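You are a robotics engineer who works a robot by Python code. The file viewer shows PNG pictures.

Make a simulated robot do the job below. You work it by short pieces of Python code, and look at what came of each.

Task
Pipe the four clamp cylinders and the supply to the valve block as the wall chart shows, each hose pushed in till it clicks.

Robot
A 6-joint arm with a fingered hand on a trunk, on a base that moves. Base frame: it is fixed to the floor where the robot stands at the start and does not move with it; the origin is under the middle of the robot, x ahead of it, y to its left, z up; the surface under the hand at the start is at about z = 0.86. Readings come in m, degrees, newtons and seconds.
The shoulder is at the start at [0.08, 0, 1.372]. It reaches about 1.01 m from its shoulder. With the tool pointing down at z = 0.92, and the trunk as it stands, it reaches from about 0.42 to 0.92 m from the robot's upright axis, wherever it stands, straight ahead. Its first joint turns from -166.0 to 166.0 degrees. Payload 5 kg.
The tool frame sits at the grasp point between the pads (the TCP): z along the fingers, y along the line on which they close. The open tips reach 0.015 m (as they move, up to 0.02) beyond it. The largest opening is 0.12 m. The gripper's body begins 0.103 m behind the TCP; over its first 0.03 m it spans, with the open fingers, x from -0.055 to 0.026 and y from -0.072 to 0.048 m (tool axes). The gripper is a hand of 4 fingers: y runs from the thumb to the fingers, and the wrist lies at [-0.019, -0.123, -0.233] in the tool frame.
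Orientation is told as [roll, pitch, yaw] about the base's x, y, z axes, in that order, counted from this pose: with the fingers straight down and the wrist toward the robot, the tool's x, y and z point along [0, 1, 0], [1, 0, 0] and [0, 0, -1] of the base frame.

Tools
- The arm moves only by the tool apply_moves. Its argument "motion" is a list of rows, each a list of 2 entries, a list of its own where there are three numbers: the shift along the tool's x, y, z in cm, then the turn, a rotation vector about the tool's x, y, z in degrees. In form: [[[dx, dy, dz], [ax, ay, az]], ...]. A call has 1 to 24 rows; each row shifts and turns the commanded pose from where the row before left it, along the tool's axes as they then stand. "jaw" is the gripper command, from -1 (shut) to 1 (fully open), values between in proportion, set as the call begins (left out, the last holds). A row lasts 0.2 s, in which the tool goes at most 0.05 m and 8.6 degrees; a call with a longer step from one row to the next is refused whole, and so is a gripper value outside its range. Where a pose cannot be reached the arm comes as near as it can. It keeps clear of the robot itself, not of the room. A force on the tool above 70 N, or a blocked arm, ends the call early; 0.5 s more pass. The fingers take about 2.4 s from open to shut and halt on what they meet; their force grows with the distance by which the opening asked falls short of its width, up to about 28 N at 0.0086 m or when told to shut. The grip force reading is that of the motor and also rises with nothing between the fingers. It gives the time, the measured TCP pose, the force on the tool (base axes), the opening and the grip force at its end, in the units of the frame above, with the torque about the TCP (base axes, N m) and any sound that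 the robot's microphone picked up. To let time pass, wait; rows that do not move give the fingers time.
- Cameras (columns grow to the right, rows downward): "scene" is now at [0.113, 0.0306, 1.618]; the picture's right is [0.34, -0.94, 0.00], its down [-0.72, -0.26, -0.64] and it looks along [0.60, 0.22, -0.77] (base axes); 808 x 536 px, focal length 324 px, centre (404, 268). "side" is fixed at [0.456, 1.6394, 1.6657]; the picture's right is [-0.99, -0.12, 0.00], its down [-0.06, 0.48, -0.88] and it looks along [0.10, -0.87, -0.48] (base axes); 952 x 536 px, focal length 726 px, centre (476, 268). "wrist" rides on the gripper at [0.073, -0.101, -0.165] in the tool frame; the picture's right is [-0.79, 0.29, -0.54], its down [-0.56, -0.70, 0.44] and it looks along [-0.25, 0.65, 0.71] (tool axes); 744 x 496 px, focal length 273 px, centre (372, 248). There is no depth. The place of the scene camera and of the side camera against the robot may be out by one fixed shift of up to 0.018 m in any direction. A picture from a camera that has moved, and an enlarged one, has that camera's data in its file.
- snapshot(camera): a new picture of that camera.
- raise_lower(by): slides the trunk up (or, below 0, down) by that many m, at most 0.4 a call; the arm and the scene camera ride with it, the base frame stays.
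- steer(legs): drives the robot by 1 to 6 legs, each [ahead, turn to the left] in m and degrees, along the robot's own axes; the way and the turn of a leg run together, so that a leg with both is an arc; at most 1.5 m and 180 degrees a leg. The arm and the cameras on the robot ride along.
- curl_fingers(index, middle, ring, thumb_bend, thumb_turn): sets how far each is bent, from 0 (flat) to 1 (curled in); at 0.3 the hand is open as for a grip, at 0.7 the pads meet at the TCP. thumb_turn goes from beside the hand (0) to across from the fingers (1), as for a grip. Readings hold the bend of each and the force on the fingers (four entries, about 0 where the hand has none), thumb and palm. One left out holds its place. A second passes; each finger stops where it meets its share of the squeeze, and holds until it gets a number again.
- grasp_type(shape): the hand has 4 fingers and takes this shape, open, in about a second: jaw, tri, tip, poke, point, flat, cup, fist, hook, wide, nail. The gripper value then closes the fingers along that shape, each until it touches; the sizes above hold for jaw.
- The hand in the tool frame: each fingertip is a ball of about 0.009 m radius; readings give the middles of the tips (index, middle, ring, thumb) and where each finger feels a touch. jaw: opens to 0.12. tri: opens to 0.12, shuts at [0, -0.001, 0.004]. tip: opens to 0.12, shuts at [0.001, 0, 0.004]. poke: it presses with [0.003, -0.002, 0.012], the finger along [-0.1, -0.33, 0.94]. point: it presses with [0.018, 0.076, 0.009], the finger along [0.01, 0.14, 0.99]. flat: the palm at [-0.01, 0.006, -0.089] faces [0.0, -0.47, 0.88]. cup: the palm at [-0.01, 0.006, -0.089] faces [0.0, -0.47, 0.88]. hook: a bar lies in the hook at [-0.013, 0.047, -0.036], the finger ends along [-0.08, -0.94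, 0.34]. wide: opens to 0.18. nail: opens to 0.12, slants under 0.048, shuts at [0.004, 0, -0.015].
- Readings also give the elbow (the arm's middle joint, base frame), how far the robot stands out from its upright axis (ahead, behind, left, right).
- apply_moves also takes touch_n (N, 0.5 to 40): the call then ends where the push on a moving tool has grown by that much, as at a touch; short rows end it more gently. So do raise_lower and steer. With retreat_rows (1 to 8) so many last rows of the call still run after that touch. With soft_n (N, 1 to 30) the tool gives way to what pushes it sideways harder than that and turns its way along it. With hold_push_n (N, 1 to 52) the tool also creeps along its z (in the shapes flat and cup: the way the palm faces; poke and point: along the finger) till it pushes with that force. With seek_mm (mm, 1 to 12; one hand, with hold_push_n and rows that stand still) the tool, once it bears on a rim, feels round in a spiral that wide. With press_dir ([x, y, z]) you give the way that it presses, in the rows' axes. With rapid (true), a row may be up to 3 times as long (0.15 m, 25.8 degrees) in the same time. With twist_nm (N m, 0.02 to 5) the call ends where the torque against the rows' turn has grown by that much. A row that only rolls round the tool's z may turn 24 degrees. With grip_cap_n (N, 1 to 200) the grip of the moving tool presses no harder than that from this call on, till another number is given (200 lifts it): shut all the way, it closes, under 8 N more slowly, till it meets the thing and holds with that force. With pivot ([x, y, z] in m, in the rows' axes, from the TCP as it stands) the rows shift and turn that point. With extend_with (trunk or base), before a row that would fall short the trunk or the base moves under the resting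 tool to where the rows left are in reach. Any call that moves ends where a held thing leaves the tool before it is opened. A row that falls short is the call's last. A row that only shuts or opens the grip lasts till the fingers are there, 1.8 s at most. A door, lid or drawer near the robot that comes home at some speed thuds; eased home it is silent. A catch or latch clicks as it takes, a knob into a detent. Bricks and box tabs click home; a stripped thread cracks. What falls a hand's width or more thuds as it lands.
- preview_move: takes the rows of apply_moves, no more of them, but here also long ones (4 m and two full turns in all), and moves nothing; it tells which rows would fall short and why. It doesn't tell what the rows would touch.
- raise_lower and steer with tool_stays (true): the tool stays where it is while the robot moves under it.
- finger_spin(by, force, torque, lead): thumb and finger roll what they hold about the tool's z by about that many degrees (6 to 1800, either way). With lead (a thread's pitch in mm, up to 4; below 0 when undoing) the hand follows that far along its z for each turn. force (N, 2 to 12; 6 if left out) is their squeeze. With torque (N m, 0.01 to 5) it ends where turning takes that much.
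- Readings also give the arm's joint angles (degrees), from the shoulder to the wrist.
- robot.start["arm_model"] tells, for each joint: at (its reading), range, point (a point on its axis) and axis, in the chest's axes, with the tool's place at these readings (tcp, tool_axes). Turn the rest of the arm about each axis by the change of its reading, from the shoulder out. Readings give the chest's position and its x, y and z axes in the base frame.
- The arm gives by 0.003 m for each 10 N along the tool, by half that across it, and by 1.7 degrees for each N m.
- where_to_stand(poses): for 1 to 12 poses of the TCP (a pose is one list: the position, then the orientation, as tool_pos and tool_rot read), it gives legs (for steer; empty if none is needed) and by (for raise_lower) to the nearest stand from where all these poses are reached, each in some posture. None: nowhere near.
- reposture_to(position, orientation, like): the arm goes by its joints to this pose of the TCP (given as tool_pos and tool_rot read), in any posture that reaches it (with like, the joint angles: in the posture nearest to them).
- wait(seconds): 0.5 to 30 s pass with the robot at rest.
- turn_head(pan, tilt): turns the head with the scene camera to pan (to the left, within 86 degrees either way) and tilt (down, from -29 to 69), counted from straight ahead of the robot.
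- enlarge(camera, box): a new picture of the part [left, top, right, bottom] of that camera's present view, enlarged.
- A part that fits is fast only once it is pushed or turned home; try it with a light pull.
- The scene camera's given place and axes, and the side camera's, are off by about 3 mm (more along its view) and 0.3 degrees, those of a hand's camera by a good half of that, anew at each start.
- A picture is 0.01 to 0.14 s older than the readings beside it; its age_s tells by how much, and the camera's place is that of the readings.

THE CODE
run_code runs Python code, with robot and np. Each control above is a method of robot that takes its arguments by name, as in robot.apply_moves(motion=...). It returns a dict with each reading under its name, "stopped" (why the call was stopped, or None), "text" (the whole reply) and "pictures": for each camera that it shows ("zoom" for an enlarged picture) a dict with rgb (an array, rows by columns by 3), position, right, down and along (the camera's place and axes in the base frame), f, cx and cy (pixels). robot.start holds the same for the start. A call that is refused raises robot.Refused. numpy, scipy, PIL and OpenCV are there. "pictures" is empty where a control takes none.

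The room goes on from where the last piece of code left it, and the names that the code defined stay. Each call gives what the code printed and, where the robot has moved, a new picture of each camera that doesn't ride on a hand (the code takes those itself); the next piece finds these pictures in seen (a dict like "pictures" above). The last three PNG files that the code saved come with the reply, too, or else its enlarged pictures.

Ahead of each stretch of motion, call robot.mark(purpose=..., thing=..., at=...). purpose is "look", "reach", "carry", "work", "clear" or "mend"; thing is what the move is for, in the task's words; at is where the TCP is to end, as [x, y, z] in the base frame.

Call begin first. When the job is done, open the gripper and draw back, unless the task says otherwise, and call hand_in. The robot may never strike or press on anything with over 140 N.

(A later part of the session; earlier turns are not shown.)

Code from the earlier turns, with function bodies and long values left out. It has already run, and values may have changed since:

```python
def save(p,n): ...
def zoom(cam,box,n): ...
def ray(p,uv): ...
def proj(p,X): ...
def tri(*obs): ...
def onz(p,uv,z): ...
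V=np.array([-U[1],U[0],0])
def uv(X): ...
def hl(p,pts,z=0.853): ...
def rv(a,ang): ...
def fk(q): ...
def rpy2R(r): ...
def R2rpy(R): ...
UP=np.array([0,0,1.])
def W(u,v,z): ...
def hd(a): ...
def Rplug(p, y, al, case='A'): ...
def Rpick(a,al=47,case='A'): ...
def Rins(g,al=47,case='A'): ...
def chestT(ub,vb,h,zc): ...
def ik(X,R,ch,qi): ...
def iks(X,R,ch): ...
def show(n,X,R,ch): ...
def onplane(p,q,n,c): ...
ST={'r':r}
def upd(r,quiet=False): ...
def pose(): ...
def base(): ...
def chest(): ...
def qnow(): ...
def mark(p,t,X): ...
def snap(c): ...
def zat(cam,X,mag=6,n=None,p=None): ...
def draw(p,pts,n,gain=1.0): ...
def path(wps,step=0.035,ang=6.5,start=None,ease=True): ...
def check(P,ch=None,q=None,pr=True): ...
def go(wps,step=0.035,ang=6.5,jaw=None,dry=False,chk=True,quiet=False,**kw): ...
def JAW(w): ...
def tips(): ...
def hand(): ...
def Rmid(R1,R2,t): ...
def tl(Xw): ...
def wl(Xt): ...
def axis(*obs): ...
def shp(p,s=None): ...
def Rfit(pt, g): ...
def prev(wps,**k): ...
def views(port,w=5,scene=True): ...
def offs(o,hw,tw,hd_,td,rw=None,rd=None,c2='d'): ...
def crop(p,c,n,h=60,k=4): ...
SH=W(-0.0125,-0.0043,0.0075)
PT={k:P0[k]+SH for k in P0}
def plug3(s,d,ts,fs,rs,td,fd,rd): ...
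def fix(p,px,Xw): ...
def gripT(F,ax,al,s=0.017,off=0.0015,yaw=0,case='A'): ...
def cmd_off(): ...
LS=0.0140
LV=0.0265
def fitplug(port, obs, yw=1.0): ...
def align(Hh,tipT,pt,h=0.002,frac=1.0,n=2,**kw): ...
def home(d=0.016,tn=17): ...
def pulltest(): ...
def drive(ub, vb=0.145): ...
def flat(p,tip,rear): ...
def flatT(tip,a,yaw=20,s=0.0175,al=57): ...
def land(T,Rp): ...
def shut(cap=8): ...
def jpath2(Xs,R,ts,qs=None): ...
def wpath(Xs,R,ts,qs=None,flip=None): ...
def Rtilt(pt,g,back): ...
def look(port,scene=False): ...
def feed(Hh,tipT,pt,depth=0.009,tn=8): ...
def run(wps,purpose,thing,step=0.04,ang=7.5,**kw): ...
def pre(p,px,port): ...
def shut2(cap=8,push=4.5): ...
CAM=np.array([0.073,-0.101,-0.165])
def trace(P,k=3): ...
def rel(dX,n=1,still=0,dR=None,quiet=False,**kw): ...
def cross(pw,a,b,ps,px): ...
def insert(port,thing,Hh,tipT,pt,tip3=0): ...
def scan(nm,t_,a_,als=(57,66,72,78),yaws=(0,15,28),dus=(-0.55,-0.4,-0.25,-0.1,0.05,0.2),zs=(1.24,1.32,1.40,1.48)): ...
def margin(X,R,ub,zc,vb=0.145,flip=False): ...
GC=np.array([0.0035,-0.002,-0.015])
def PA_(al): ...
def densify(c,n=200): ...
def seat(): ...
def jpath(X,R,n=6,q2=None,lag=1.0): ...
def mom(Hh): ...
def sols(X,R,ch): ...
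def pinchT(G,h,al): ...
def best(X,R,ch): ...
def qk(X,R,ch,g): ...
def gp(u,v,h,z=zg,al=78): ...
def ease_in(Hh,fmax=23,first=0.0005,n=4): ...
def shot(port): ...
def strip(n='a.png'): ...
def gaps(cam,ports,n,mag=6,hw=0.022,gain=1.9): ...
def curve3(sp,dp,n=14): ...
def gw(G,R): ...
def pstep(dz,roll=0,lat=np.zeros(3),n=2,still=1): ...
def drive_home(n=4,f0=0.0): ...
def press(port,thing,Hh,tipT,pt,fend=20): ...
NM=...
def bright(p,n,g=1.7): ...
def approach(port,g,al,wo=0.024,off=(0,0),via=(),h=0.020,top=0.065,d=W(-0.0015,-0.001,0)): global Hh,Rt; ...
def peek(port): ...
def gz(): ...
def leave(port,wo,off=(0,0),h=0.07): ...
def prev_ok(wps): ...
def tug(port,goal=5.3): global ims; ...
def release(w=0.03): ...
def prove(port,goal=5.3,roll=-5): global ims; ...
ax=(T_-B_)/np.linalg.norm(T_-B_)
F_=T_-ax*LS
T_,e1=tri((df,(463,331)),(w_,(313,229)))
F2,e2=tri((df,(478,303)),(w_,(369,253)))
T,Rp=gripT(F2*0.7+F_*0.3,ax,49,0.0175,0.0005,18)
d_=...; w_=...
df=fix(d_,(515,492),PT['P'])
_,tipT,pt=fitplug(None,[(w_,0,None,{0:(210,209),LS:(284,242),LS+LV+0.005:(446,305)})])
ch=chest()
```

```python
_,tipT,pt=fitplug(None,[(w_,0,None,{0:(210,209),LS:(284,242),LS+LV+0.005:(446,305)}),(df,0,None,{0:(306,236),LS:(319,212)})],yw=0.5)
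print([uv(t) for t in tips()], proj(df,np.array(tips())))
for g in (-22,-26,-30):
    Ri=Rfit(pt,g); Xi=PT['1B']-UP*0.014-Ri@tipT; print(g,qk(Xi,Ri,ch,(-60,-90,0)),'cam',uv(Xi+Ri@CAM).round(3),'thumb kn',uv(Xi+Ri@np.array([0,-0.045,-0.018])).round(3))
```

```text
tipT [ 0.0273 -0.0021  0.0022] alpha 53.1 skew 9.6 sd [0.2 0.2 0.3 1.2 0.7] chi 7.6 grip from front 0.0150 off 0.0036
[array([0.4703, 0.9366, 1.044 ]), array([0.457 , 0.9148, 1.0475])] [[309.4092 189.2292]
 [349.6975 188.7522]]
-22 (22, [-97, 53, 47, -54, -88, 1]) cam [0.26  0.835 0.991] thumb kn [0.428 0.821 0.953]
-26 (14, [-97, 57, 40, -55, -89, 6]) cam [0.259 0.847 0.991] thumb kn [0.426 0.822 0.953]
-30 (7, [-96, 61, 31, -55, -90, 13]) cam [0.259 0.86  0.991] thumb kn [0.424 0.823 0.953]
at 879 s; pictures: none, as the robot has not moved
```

```python
p0=np.array([np.sin(np.radians(55)),0.07,np.cos(np.radians(55))]); p0/=np.linalg.norm(p0)
Ri=Rfit(p0,-24); Xi=PT['1B']+UP*0.025+V*0.008-Ri@tipT; X,R=pose()
wps=[(W(0.462,0.89,1.04),Rmid(R,Ri,0.6)),(Xi+UP*0.035+V*0.006,Ri),(Xi,Ri)]
run(wps,'carry','black hose',step=0.03); hand(); mom(PT['1B']); o=look('1B',True)
```

```text
rows 10 maxerr 0.0000 maxstep [2. 2. 1. 5. 1. 4.] qmin [-98.  54.  50. -59. -93.   0.] qmax [-86.  62.  57. -26. -89.  25.] end [-98.  54.  50. -59. -89.   3.] elbow min z 1.09 end elbow [0.29 0.5  1.09]
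t 881.8 uv [0.4557 0.8612 0.975 ] F [-0.1, -0.6, -0.9] T [0.01, 0.02, -0.01] open 0.0013 grip 12.4 ff [12.1, 0.0, 0.0, 0.0, 13.5, 0.0] q [-97.7, 53.7, 0.0, 50.7, -58.7, -89.3, 2.7] base [0.261 0.145 0.131 1.296] STOP: None []
tips [0.0053, 0.0093, -0.0132] [0.0017, -0.0161, -0.0161] touch [[0.0015, 0.0031, -0.0061], None, None, [0.0012, -0.0091, -0.0077]] bend [0.75, 1.0, 1.0, 0.48, 1.0]
   F [ 0.5 -0.3 -0.9] M at stem [-0.008  0.057 -0.017]
at 882 s; pictures: scene, side, a.png, b.png, c.png
```

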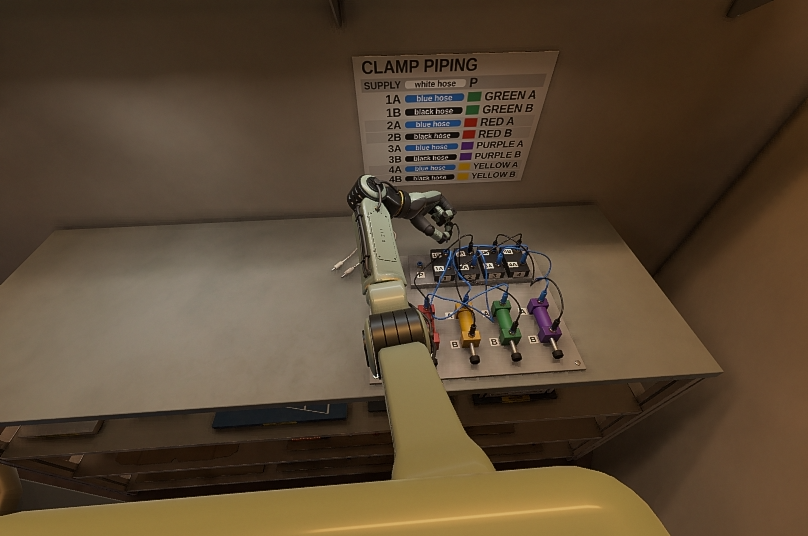

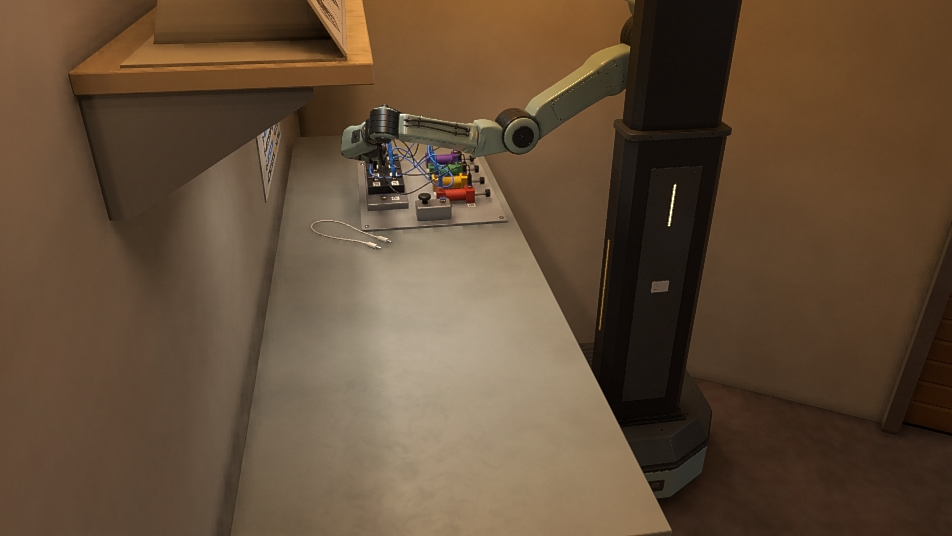

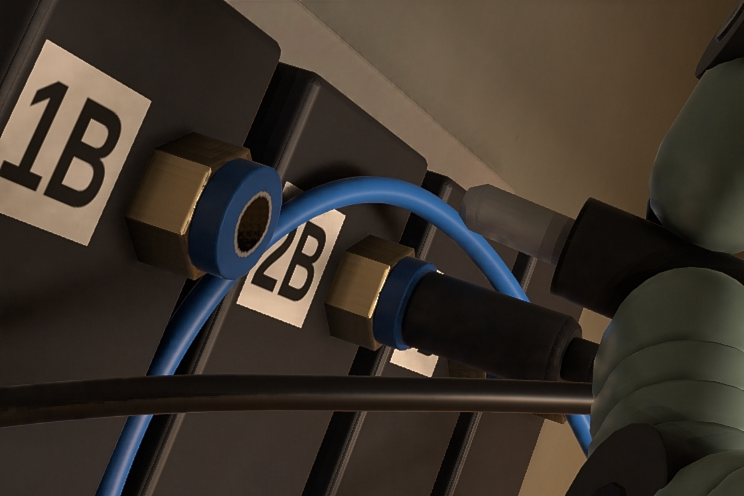

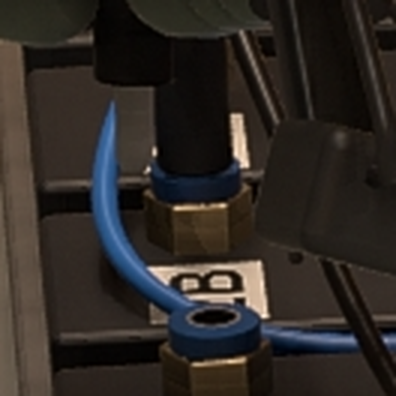

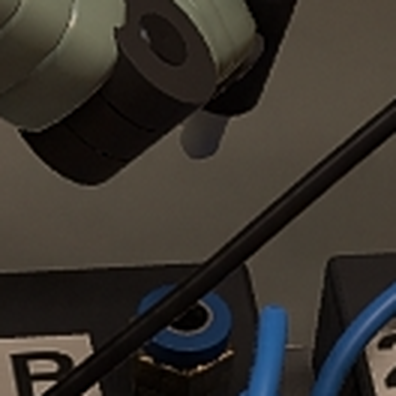

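```python
Hh,tipT,pt=fitplug('1B',[(o['w'],0,(253,224),{0:(464,202),LS:(574,245)}),(o['d'],1,(214,318),{LS:(134,77)}),(o['s'],1,(184,316),{0:(197,155)})])
X,R=pose(); mark('carry','black hose',X+(Hh-X-R@tipT)+UP*0.004)
align(Hh,tipT,pt,0.004,0.8,3,touch_n=4); mom(Hh); o=look('1B',True)
```

```text
tipT [ 0.028  -0.0016  0.0041] alpha 65.5 skew 2.0 sd [0.2 0.3 0.5 2.9 1.4] chi 1.5 grip from front 0.0161 off 0.0070
hole [0.4416 0.8531 0.9258] map diff [-0.0001 -0.0017 -0.0004] hole-tip [-0.0011 -0.0102 -0.0242] axis [-0.1847  0.0483 -0.9816]
t 883.0 uv [0.4514 0.8519 0.9565] F [0.2, 0.0, 0.4] T [0.01, 0.01, -0.01] open 0.0013 grip 13.0 ff [12.2, 0.0, 0.0, 0.0, 13.4, 0.0] q [-99.8, 53.3, 0.0, 43.1, -67.1, -88.0, 6.8] base [0.261 0.145 0.131 1.296] STOP: None []
   F [0.1 0.2 0.4] M at stem [-0.014  0.01  -0.008]
at 883 s; pictures: scene, side, a.png, b.png, c.png
```

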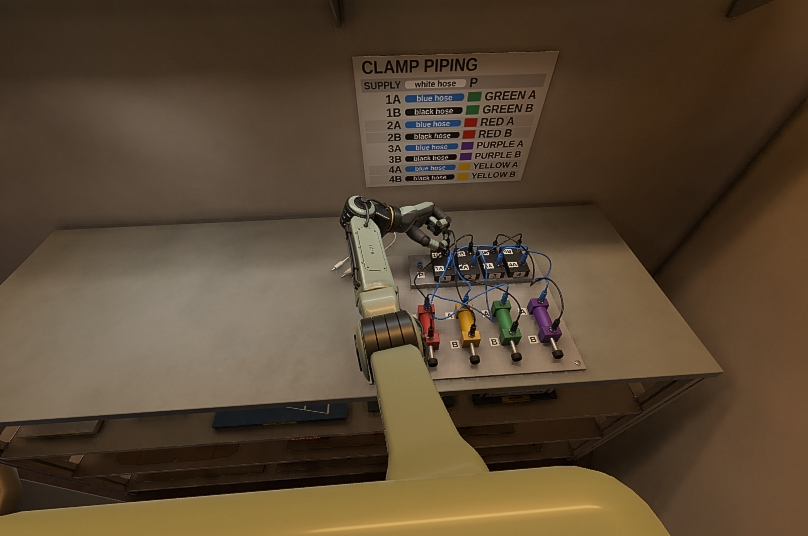

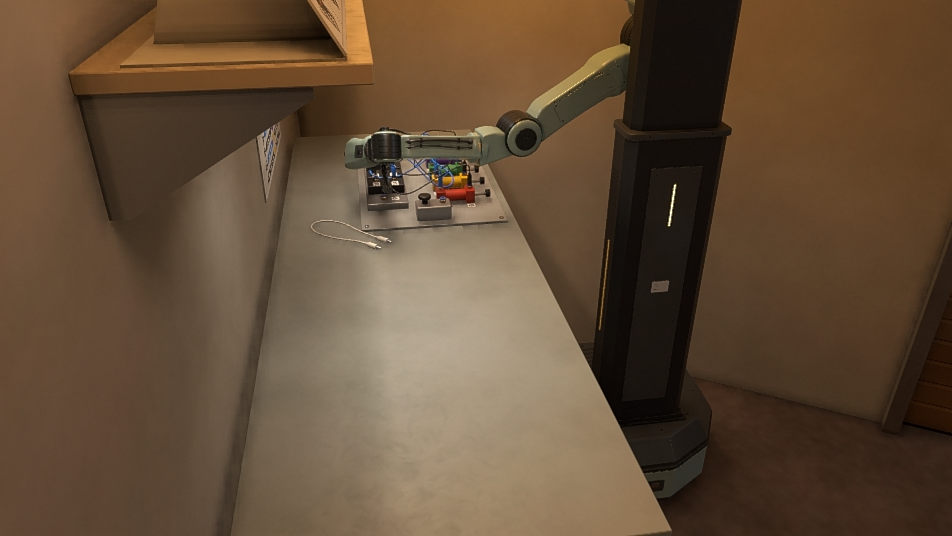

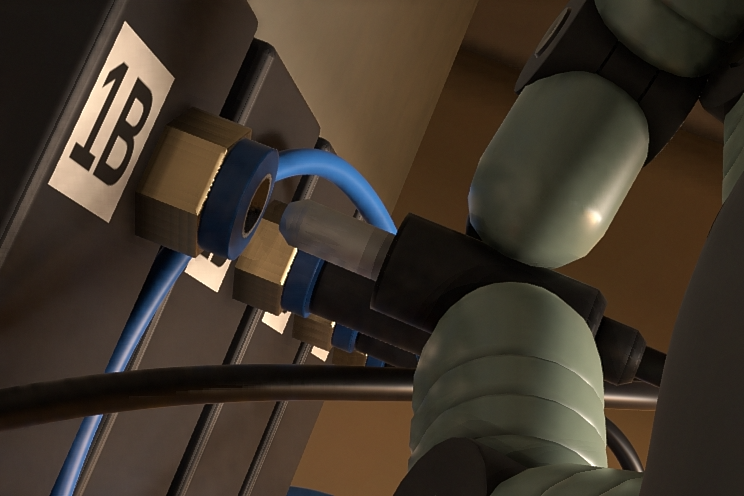

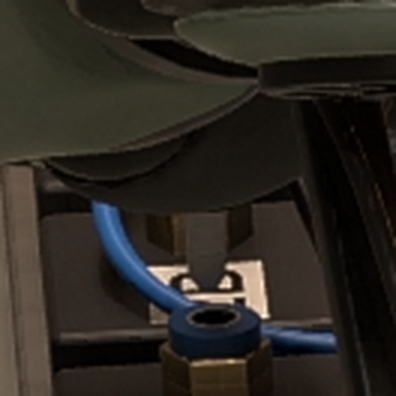

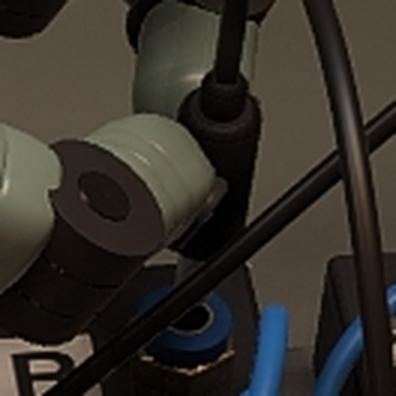

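```python
Hh,tipT,pt=fitplug('1B',[(o['w'],0,(258,204),{0:(281,217),LS:(389,264),LS+LV+0.005:(640,358)}),(o['d'],1,(214,318),{0:(208,289)}),(o['s'],1,(184,316),{LS+LV:(222,108),LS+LV+0.005:(226,83)})])
X,R=pose(); D=Hh-X-R@tipT
def press(port,thing,Hh,tipT,pt,fend=18,fmax=22):
    X,R=pose(); D=Hh-X-R@tipT; z0=X[2]+D[2]; mark('work',thing,X+D-UP*0.014)
    r=feed(Hh,tipT,pt,0.007,9); dep=z0-pose()[0][2]; print('depth %.4f'%dep,r.get('heard')); F,M=mom(Hh)
    if dep<0.0045: print('NOT IN'); return False
    r,F,m=pstep(0.009,4,np.clip(F*[1,1,0]/5000,-0.001,0.001),n=3); got=bool(r.get('heard'))
    for i in range(5):
        if (got and F[2]>fend-3) or F[2]>fmax or abs(r['fingertips'][0][1]-r['fingertips'][3][1])<0.018: break
        r,F,m=pstep(0.0035,float(np.clip(m/0.03,-3,3)),np.clip(F*[1,1,0]/5000,-0.001,0.001)); got=got or bool(r.get('heard'))
    hand(); return got
if np.linalg.norm(D[:2])<0.0035:
    ok=press('1B',NM['1B'],Hh,tipT,pt); print(ok)
w_=zat('wrist',PT['1B']+UP*0.018,6); bright(w_,'a.png'); s_=zat('scene',PT['1B']-SH+UP*0.02,6,'b.png')
```

```text
tipT [ 0.0283 -0.0005  0.004 ] alpha 64.1 skew 2.8 sd [0.3 0.5 0.9 1.3 0.8] chi 4.3 grip from front 0.0165 off 0.0061
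hole [0.4416 0.8546 0.9261] map diff [ 0.     -0.0003 -0.0001] hole-tip [-0.0008  0.0005 -0.0034] axis [-0.0085  0.0074 -0.9999]
t 885.6 uv [0.4513 0.8524 0.9454] F [-0.7, -0.1, 5.4] T [0.05, 0.01, -0.02] open 0.0013 grip 27.8 ff [25.8, 0.1, 0.1, 0.0, 28.0, 0.0] q [-99.8, 53.5, 0.0, 40.8, -67.2, -87.3, 8.9] base [0.261 0.145 0.131 1.296] STOP: None []
tips [0.0053, 0.0093, -0.0132] [0.0004, -0.015, -0.0159] touch [[0.0007, 0.0029, -0.006], None, None, [0.0001, -0.0095, -0.0077]] bend [0.75, 1.0, 1.0, 0.48, 1.0]
depth 0.0077 None
   F [-0.1 -0.7  5.4] M at stem [ 0.009 -0.004 -0.027]
G [-0.0054  0.0019  0.0183] F [ 1.9 -1.9 10.8] Mg 0.038 None  thumb [-0.001, -0.013, -0.0161]
G [-0.0044  0.0015  0.0154] F [-1.2 -1.6 15.4] Mg 0.026 None  thumb [-0.0014, -0.0145, -0.0168]
G [-0.0052  0.0012  0.0124] F [ 1.8  1.1 12.5] Mg 0.010 snap  thumb [-0.0014, -0.0145, -0.0168]
G [-0.0053  0.0011  0.0119] F [ 0.8 -1.8 19.9] Mg 0.051 None  thumb [-0.0014, -0.0145, -0.0168]
tips [0.0051, 0.0106, -0.0129] [-0.0014, -0.0145, -0.0168] touch [[0.0013, 0.0038, -0.0074], None, None, [-0.0004, -0.0064, -0.0096]] bend [0.74, 1.0, 1.0, 0.48, 1.0]
True
at 889 s; pictures: scene, side, a.png, b.png
```

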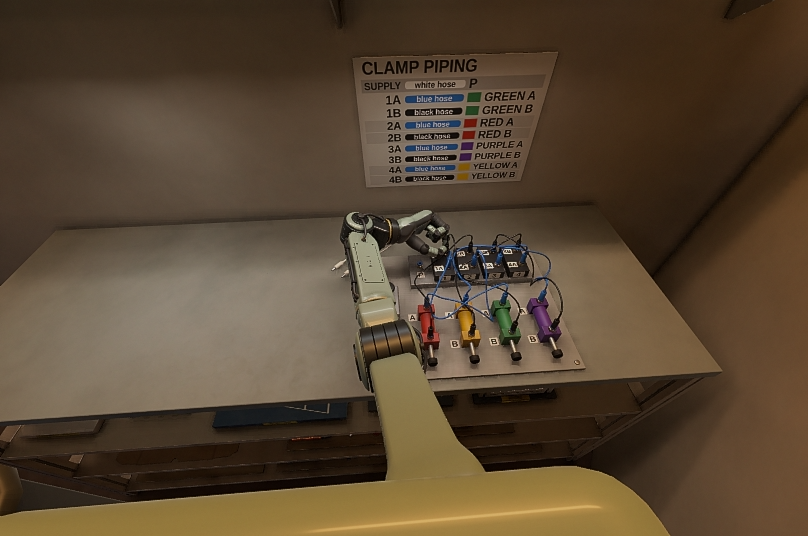

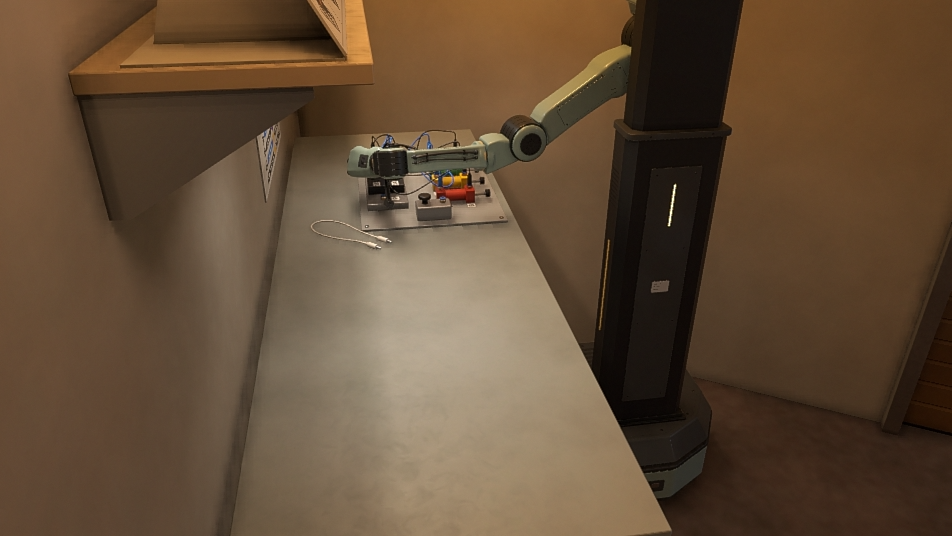

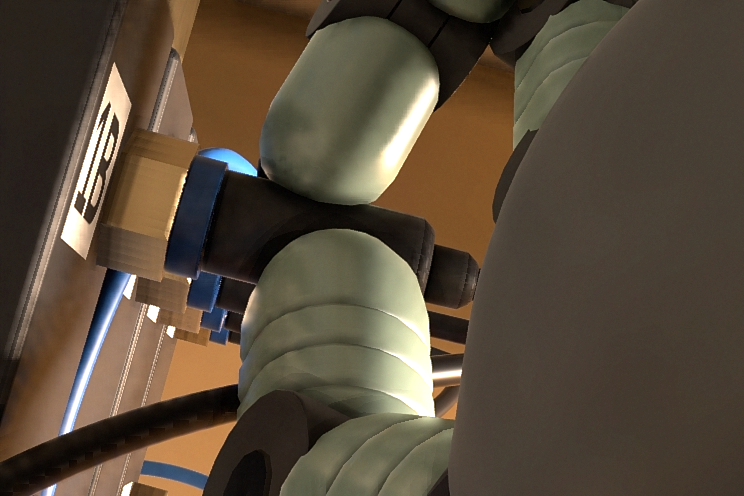

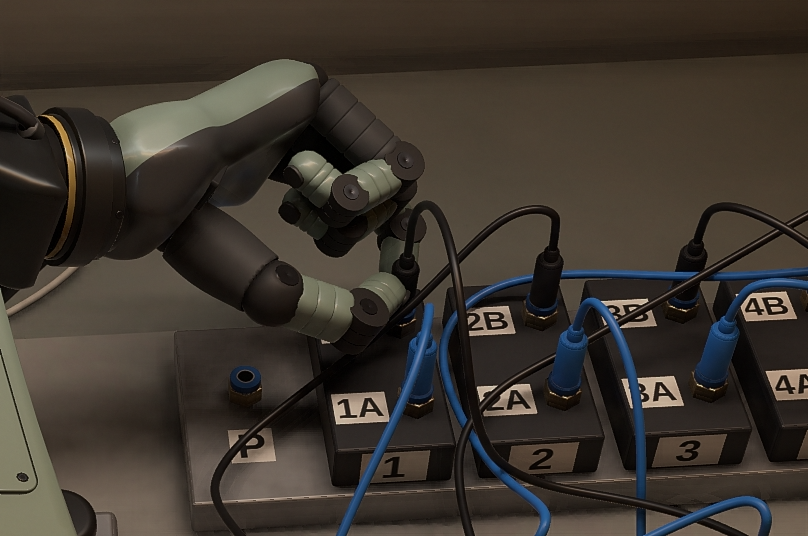

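```python
mark('work',NM['1B'],pose()[0]+UP*0.003)
print(prove('1B'))
```

```text
G [-0.0049  0.0014  0.0126] F [0.1 0.4 0.6] Mg 0.122 None  thumb [-0.0004, -0.0139, -0.0167]
G [-0.0044  0.0004  0.0131] F [-0.8 -1.2 -5.1] Mg 0.068 None  thumb [0.001, -0.0136, -0.0167]
G [-0.0034  0.0013  0.0151] F [-1.4  0.7 -8.4] Mg 0.073 None  thumb [0.001, -0.0136, -0.0167]
   F [-1.4  0.7 -8.4] M at stem [ 0.043 -0.082  0.034]
True
at 891 s; pictures: scene, side, c.png
```

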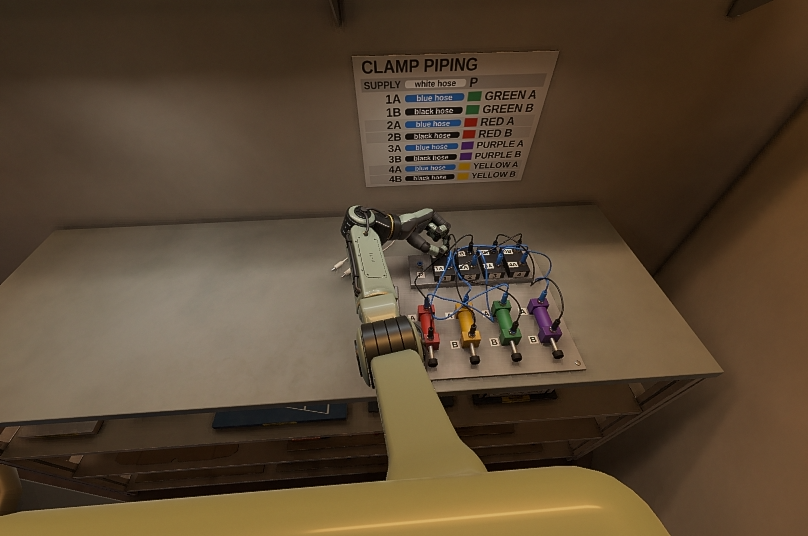

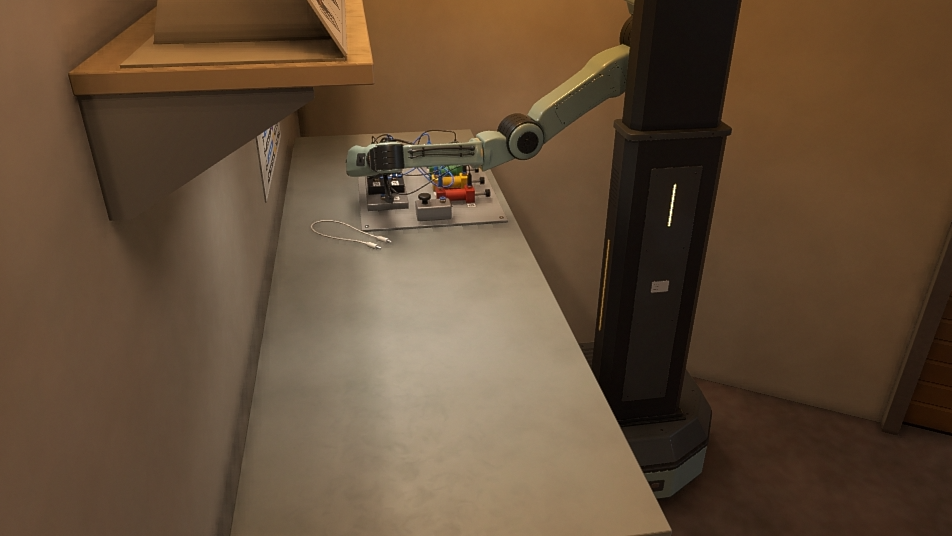

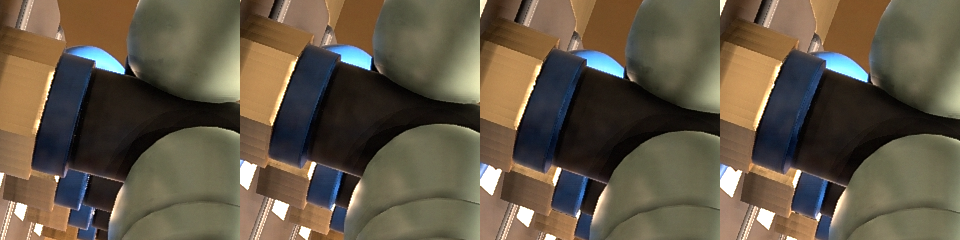

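```python
s_=zat('scene',W(0.52,0.80,0.95),5); bright(s_,'a.png')
d_=zat('side',W(0.52,0.80,0.95)-SH,5); bright(d_,'b.png')
w_=snap('wrist'); bright(w_,'c.png')
```

```text
at 891 s; pictures: a.png, b.png, c.png
```

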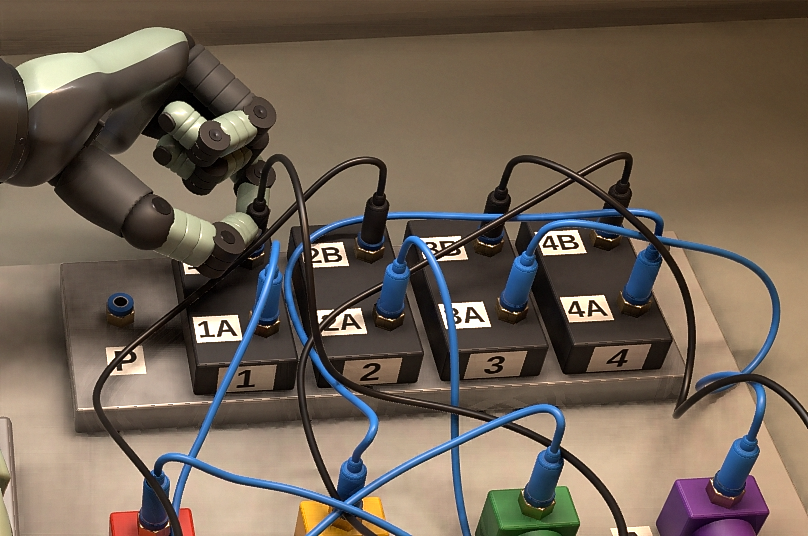

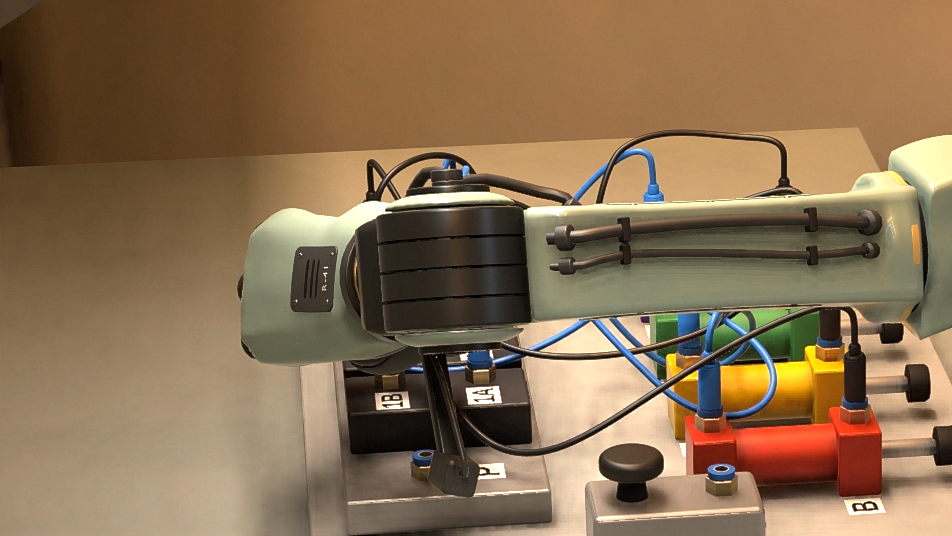

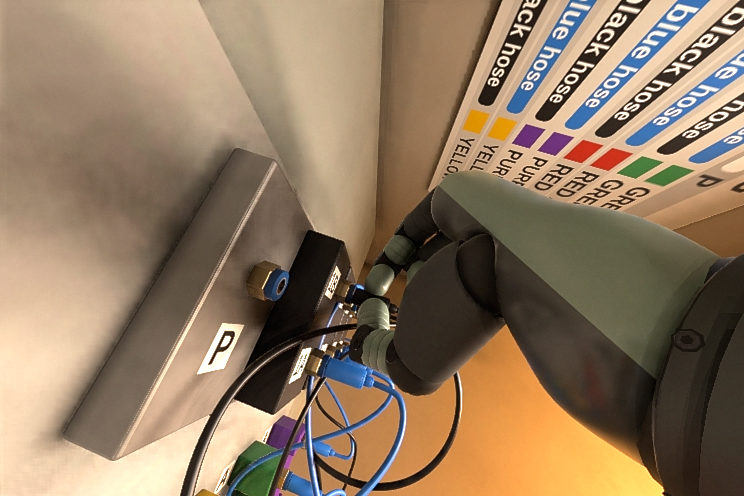

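```python
ch=chest()
for k in ['2B','3B','4B','4A','3A','2A']:
    for al in (46,52):
        out=[]
        for g in (-25,-32,-38,-45):
            Rt=Rfit(PA_(al),g); X,R=gw(PT[k]+UP*0.02,Rt); r=qk(X,R,ch,[-67,-87,9]) if False else None
            q,er,el=ik(X,R,ch,qnow()); cam=uv(X+R@CAM)
            out.append((g,round(er,4),q.round().astype(int).tolist(),cam.round(3).tolist()))
        print(k,al); [print('   ',o) for o in out]
print(qnow())
```

```text
2B 46
    (-25, np.float64(0.0), [-91, 47, 62, -52, -85, 4], [0.324, 0.83, 1.001])
    (-32, np.float64(0.0), [-91, 51, 53, -54, -88, 11], [0.322, 0.853, 1.001])
    (-38, np.float64(0.0), [-91, 55, 44, -56, -90, 18], [0.323, 0.872, 1.001])
    (-45, np.float64(0.0), [-91, 63, 28, -56, -91, 29], [0.327, 0.895, 1.001])
2B 52
    (-25, np.float64(0.0), [-92, 48, 58, -57, -84, 4], [0.319, 0.832, 0.985])
    (-32, np.float64(0.0), [-92, 53, 47, -59, -87, 12], [0.318, 0.855, 0.985])
    (-38, np.float64(0.0), [-92, 59, 35, -60, -89, 21], [0.319, 0.875, 0.985])
    (-45, np.float64(0.0192), [-92, 70, 12, -60, -88, 35], [0.323, 0.898, 0.985])
3B 46
    (-25, np.float64(0.0), [-85, 47, 61, -49, -80, 0], [0.391, 0.83, 1.001])
    (-32, np.float64(0.0), [-86, 51, 53, -53, -83, 8], [0.389, 0.853, 1.001])
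    (-38, np.float64(0.0), [-86, 56, 44, -55, -85, 16], [0.39, 0.872, 1.001])
    (-45, np.float64(0.0), [-86, 64, 27, -56, -86, 27], [0.394, 0.894, 1.001])
3B 52
    (-25, np.float64(0.0), [-86, 48, 57, -55, -79, 1], [0.386, 0.832, 0.984])
    (-32, np.float64(0.0), [-87, 53, 47, -58, -82, 9], [0.385, 0.855, 0.984])
    (-38, np.float64(0.0), [-87, 59, 35, -60, -85, 18], [0.386, 0.875, 0.984])
    (-45, np.float64(0.0191), [-87, 70, 12, -61, -84, 32], [0.39, 0.898, 0.984])
4B 46
    (-25, np.float64(0.0), [-79, 49, 58, -47, -75, -2], [0.457, 0.83, 1.001])
    (-32, np.float64(0.0), [-80, 53, 49, -51, -78, 6], [0.455, 0.853, 1.001])
    (-38, np.float64(0.0), [-81, 58, 39, -54, -80, 14], [0.456, 0.872, 1.001])
    (-45, np.float64(0.001), [-81, 71, 12, -57, -77, 31], [0.46, 0.894, 1.001])
4B 52
    (-25, np.float64(0.0), [-81, 49, 55, -53, -74, -1], [0.452, 0.832, 0.985])
    (-32, np.float64(0.0), [-81, 54, 44, -57, -77, 8], [0.451, 0.855, 0.985])
    (-38, np.float64(0.0), [-82, 61, 30, -60, -79, 17], [0.452, 0.875, 0.985])
    (-45, np.float64(0.033), [-82, 70, 12, -61, -79, 29], [0.456, 0.898, 0.985])
4A 46
    (-25, np.float64(0.0), [-79, 40, 74, -45, -80, -8], [0.457, 0.781, 1.001])
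    (-32, np.float64(0.0), [-79, 44, 68, -50, -83, -1], [0.455, 0.803, 1.001])
    (-38, np.float64(0.0), [-80, 47, 61, -52, -86, 5], [0.456, 0.822, 1.001])
    (-45, np.float64(0.0), [-80, 51, 53, -55, -89, 13], [0.46, 0.845, 1.001])
4A 52
    (-25, np.float64(0.0), [-80, 40, 71, -51, -78, -8], [0.452, 0.783, 0.984])
    (-32, np.float64(0.0), [-81, 44, 64, -55, -82, -1], [0.451, 0.806, 0.984])
    (-38, np.float64(0.0), [-81, 48, 57, -58, -85, 5], [0.452, 0.825, 0.984])
    (-45, np.float64(0.0), [-81, 53, 46, -60, -88, 13], [0.456, 0.848, 0.984])
3A 46
    (-25, np.float64(0.0), [-85, 39, 77, -48, -85, -6], [0.39, 0.781, 1.001])
    (-32, np.float64(0.0), [-85, 42, 70, -52, -88, 1], [0.389, 0.803, 1.001])
    (-38, np.float64(0.0), [-86, 45, 64, -54, -91, 7], [0.39, 0.823, 1.001])
    (-45, np.float64(0.0), [-86, 50, 56, -56, -94, 14], [0.393, 0.845, 1.001])
3A 52
    (-25, np.float64(0.0), [-86, 39, 74, -54, -83, -6], [0.386, 0.783, 0.984])
    (-32, np.float64(0.0), [-87, 43, 66, -57, -87, 1], [0.385, 0.806, 0.984])
    (-38, np.float64(0.0), [-87, 47, 59, -59, -91, 7], [0.386, 0.826, 0.984])
    (-45, np.float64(0.0), [-87, 52, 49, -61, -94, 15], [0.39, 0.848, 0.984])
2A 46
    (-25, np.float64(0.0), [-91, 39, 77, -51, -89, -2], [0.324, 0.781, 1.001])
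    (-32, np.float64(0.0), [-91, 42, 71, -54, -93, 4], [0.323, 0.803, 1.001])
    (-38, np.float64(0.0), [-92, 45, 65, -56, -96, 10], [0.323, 0.822, 1.001])
    (-45, np.float64(0.0), [-91, 49, 57, -57, -99, 17], [0.327, 0.845, 1.001])
2A 52
    (-25, np.float64(0.0), [-92, 39, 74, -57, -88, -2], [0.32, 0.783, 0.984])
    (-32, np.float64(0.0), [-93, 43, 66, -59, -92, 4], [0.319, 0.806, 0.984])
    (-38, np.float64(0.0), [-93, 47, 59, -61, -95, 10], [0.32, 0.825, 0.984])
    (-45, np.float64(0.0), [-92, 52, 50, -61, -99, 17], [0.324, 0.848, 0.984])
[-100.    52.    41.8  -68.4  -86.5   10.3]
at 891 s; pictures: none, as the robot has not moved
```

```python
X,R=pose(); fw=np.cross(R[:,1],UP); fw/=np.linalg.norm(fw); print(uv(fw))
mark('clear',NM['1B'],X-fw*0.026+UP*0.075); release(0.026)
X,R=pose(); G=X+R@GC
via=[gw(G-fw*0.022+UP*0.006,R),gw(G-fw*0.036+UP*0.04,R),gw(G-fw*0.034+UP*0.082,R)]
g=-32; o=uv(-hd(g)*0.024)[:2]
w=approach('2B',g,50,0.026,off=o,via=via,top=0.078,d=W(-0.0003,-0.0003,-0.0009))
s_=zat('scene',W(0.52,0.82,0.95),6); bright(s_,'b.png')
```

```text
[ 0.9116 -0.411   0.    ]
opened 0.0272 [0.3, -0.5, 0.7] 892.0
rows 10 maxerr 0.0000 maxstep [4. 3. 5. 4. 3. 5.] qmin [-102.   52.   34.  -68.  -92.    4.] qmax [-92.  58.  50. -58. -86.  14.] end [-92.  52.  49. -58. -87.  12.] elbow min z 1.08 end elbow [0.33 0.49 1.08]
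t 896.9 uv [0.5173 0.849  0.9389] F [-0.4, 1.4, 1.4] T [0.03, 0.02, -0.05] open 0.0265 grip 0.2 ff [0.0, 0.0, 0.1, 0.1, 0.1, 0.0] q [-92.3, 52.3, 0.0, 48.9, -57.5, -87.2, 11.8] base [0.261 0.145 0.131 1.297] STOP: None []
G-hole [-0.0022  0.0008  0.0198]
   F [-1.5  0.   1.4] M at stem [-0.018 -0.005 -0.057]
at 897 s; pictures: scene, side, a.png, b.png
```

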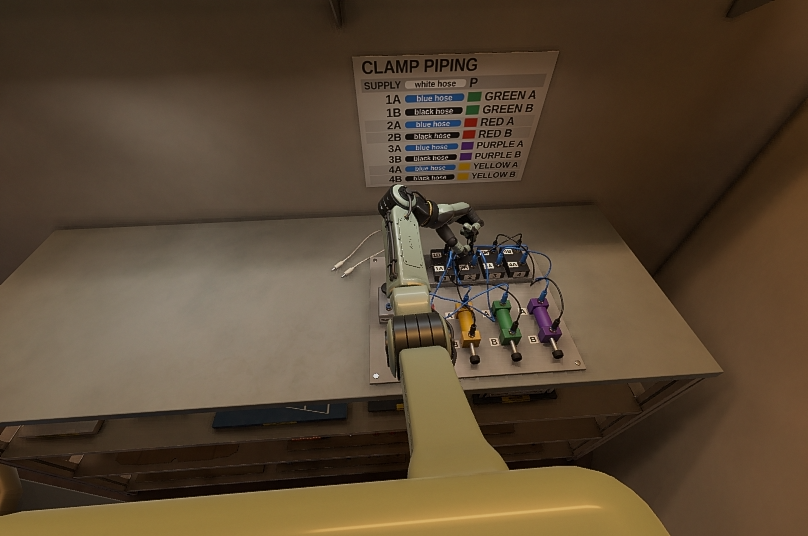

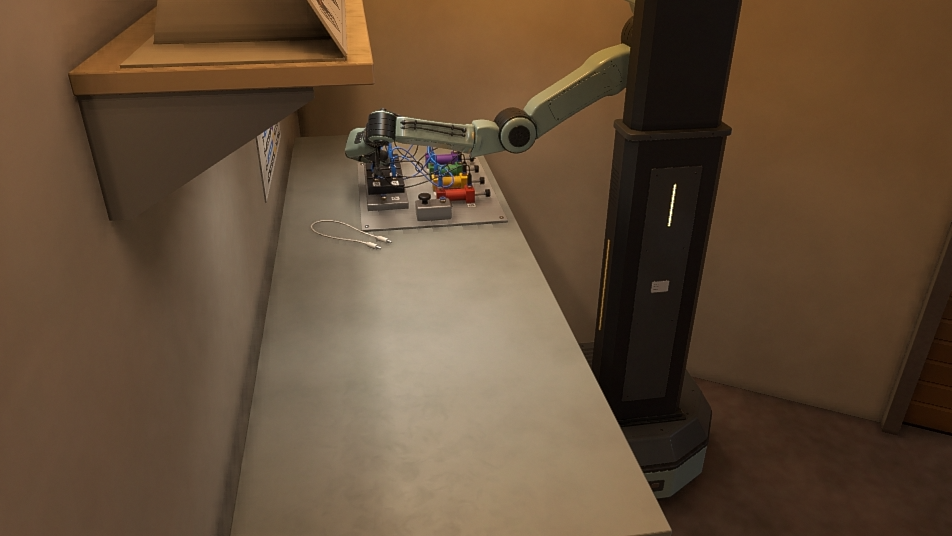

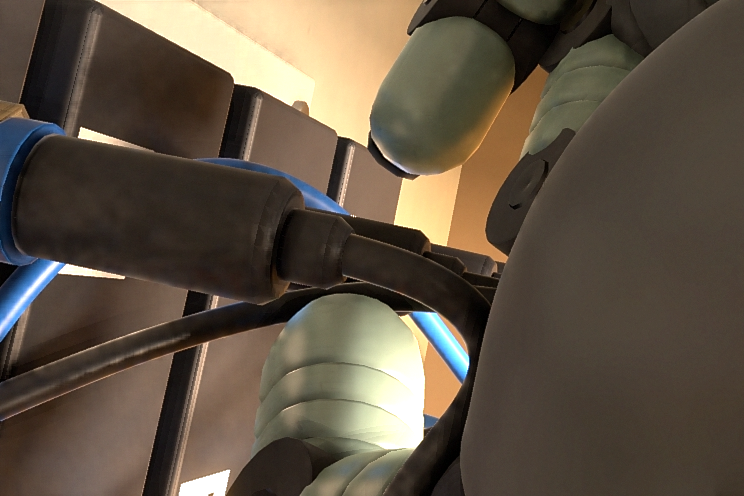

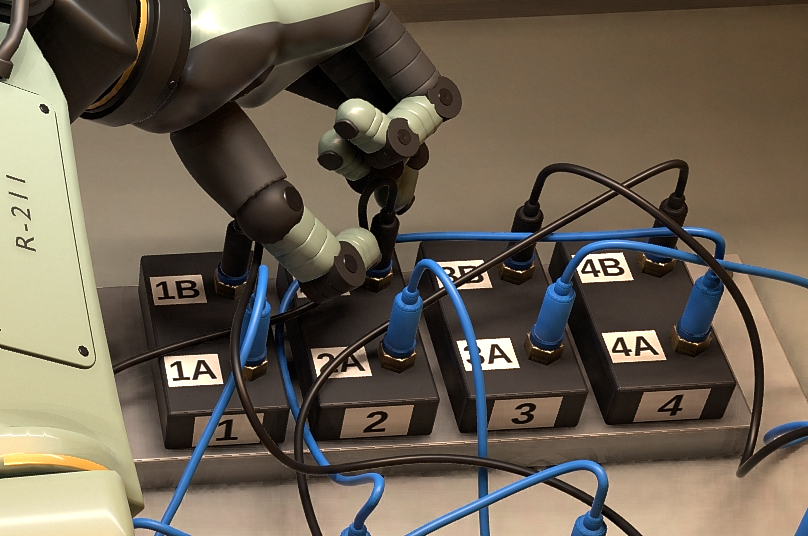

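```python
s_=zat('scene',PT['2B']+UP*0.025-SH,6); c=crop(s_,PT['2B']+UP*0.025-SH,'a.png',110,4); bright(c,'a.png')
d_=zat('side',PT['2B']+UP*0.025-SH,6); c=crop(d_,PT['2B']+UP*0.025-SH,'b.png',110,4); bright(c,'b.png')
w_=zat('wrist',PT['2B']+UP*0.025,2.5); bright(w_,'c.png'); hand()
```

```text
tips [0.0047, 0.0225, -0.015] [0.0027, -0.0218, -0.017] touch None bend [0.71, 0.93, 0.95, 0.48, 1.0]
at 897 s; pictures: a.png, b.png, c.png
```

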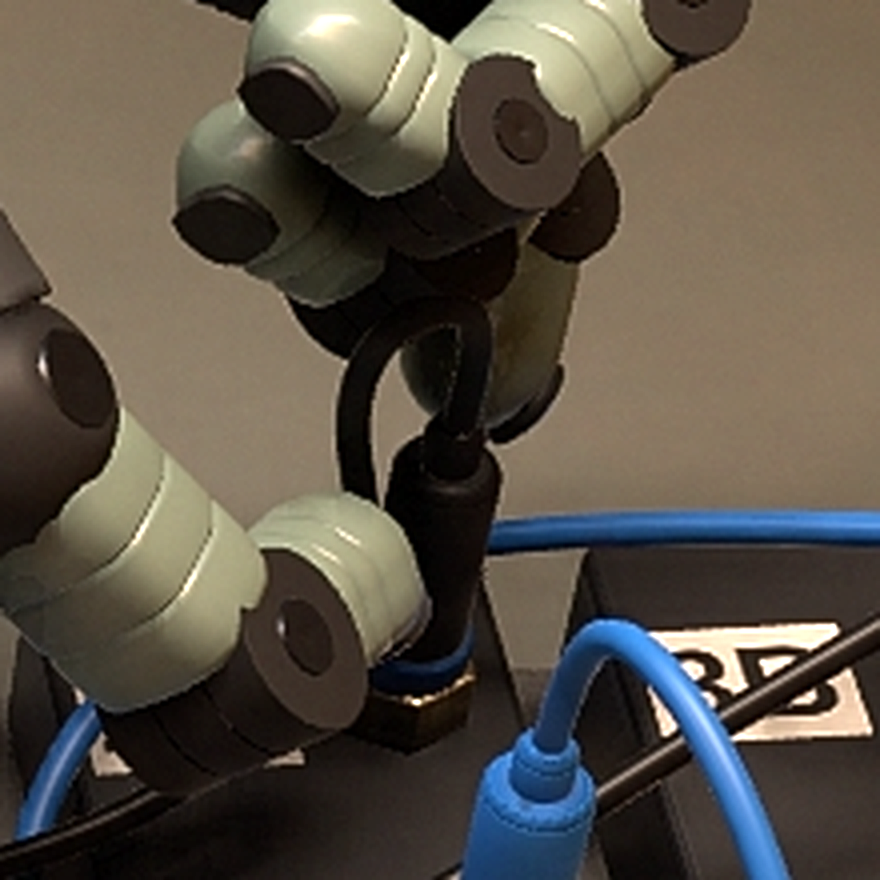

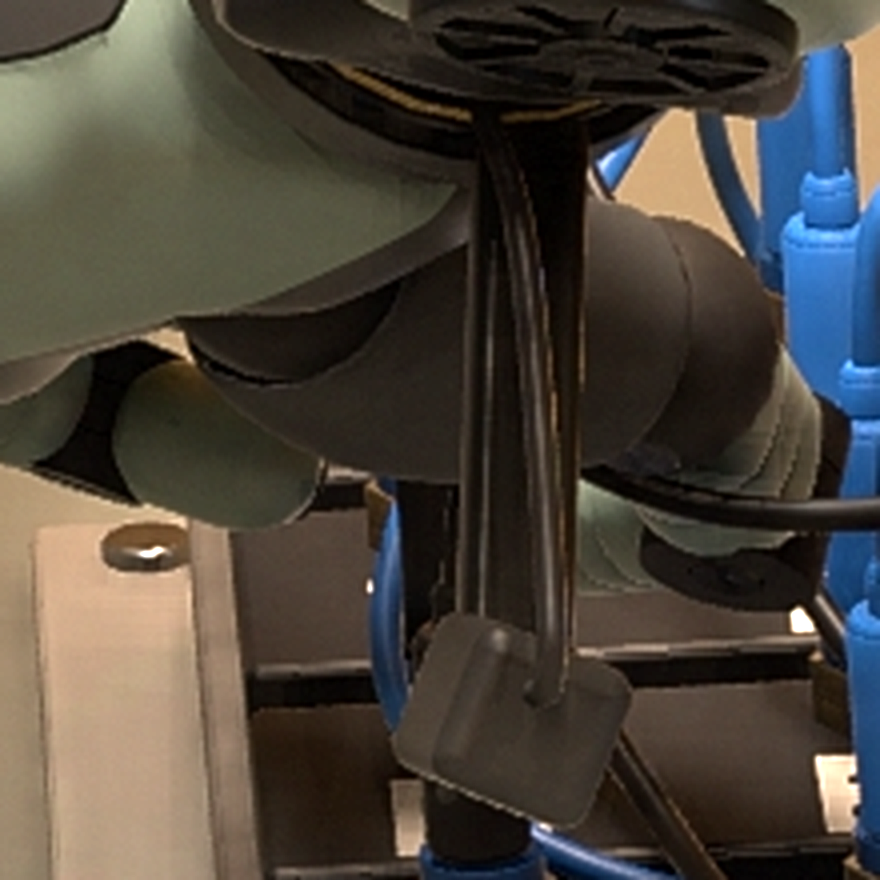

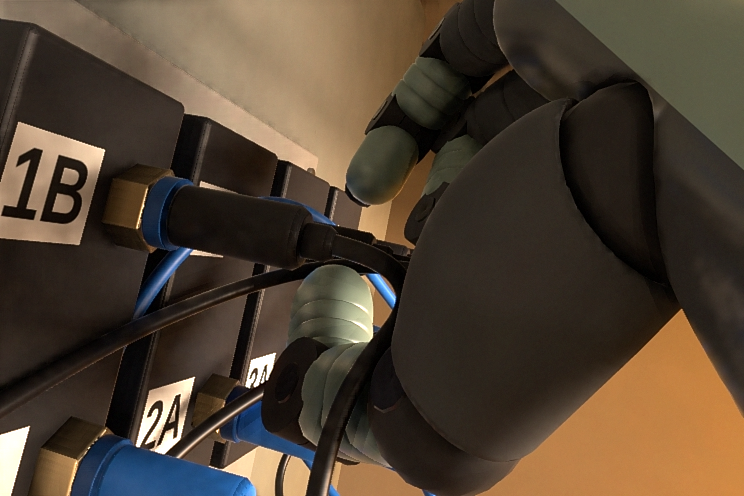

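```python
X,R=pose(); fw=np.cross(R[:,1],UP); fw/=np.linalg.norm(fw)
mark('work',NM['2B'],X+fw*0.003)
r=rel(fw*0.003,1,quiet=True)
r=rel([0,0,0],1,jaw=-1.0,grip_cap_n=5); hand(); mom(Hh)
s_=zat('scene',PT['2B']+UP*0.025-SH,6); c=crop(s_,PT['2B']+UP*0.025-SH,'a.png',110,4); bright(c,'a.png')
w_=zat('wrist',PT['2B']+UP*0.02,4); bright(w_,'c.png')
```

```text
t 899.2 uv [0.5204 0.8469 0.9387] F [0.5, 1.1, 1.8] T [0.04, 0.02, -0.04] open 0.006 grip 5.3 ff [5.3, 0.0, 0.0, 0.1, 5.6, 0.0] q [-92.0, 51.8, 0.0, 49.8, -57.5, -87.2, 11.4] base [0.261 0.145 0.131 1.297] STOP: None []
tips [0.0059, 0.01, -0.0137] [0.0036, -0.0158, -0.0166] touch [[0.0058, 0.0044, -0.0138], None, None, [0.0018, -0.0076, -0.0155]] bend [0.75, 0.96, 0.98, 0.48, 1.0]
   F [-0.9  0.8  1.8] M at stem [-0.034  0.004 -0.036]
at 899 s; pictures: scene, side, a.png, c.png
```

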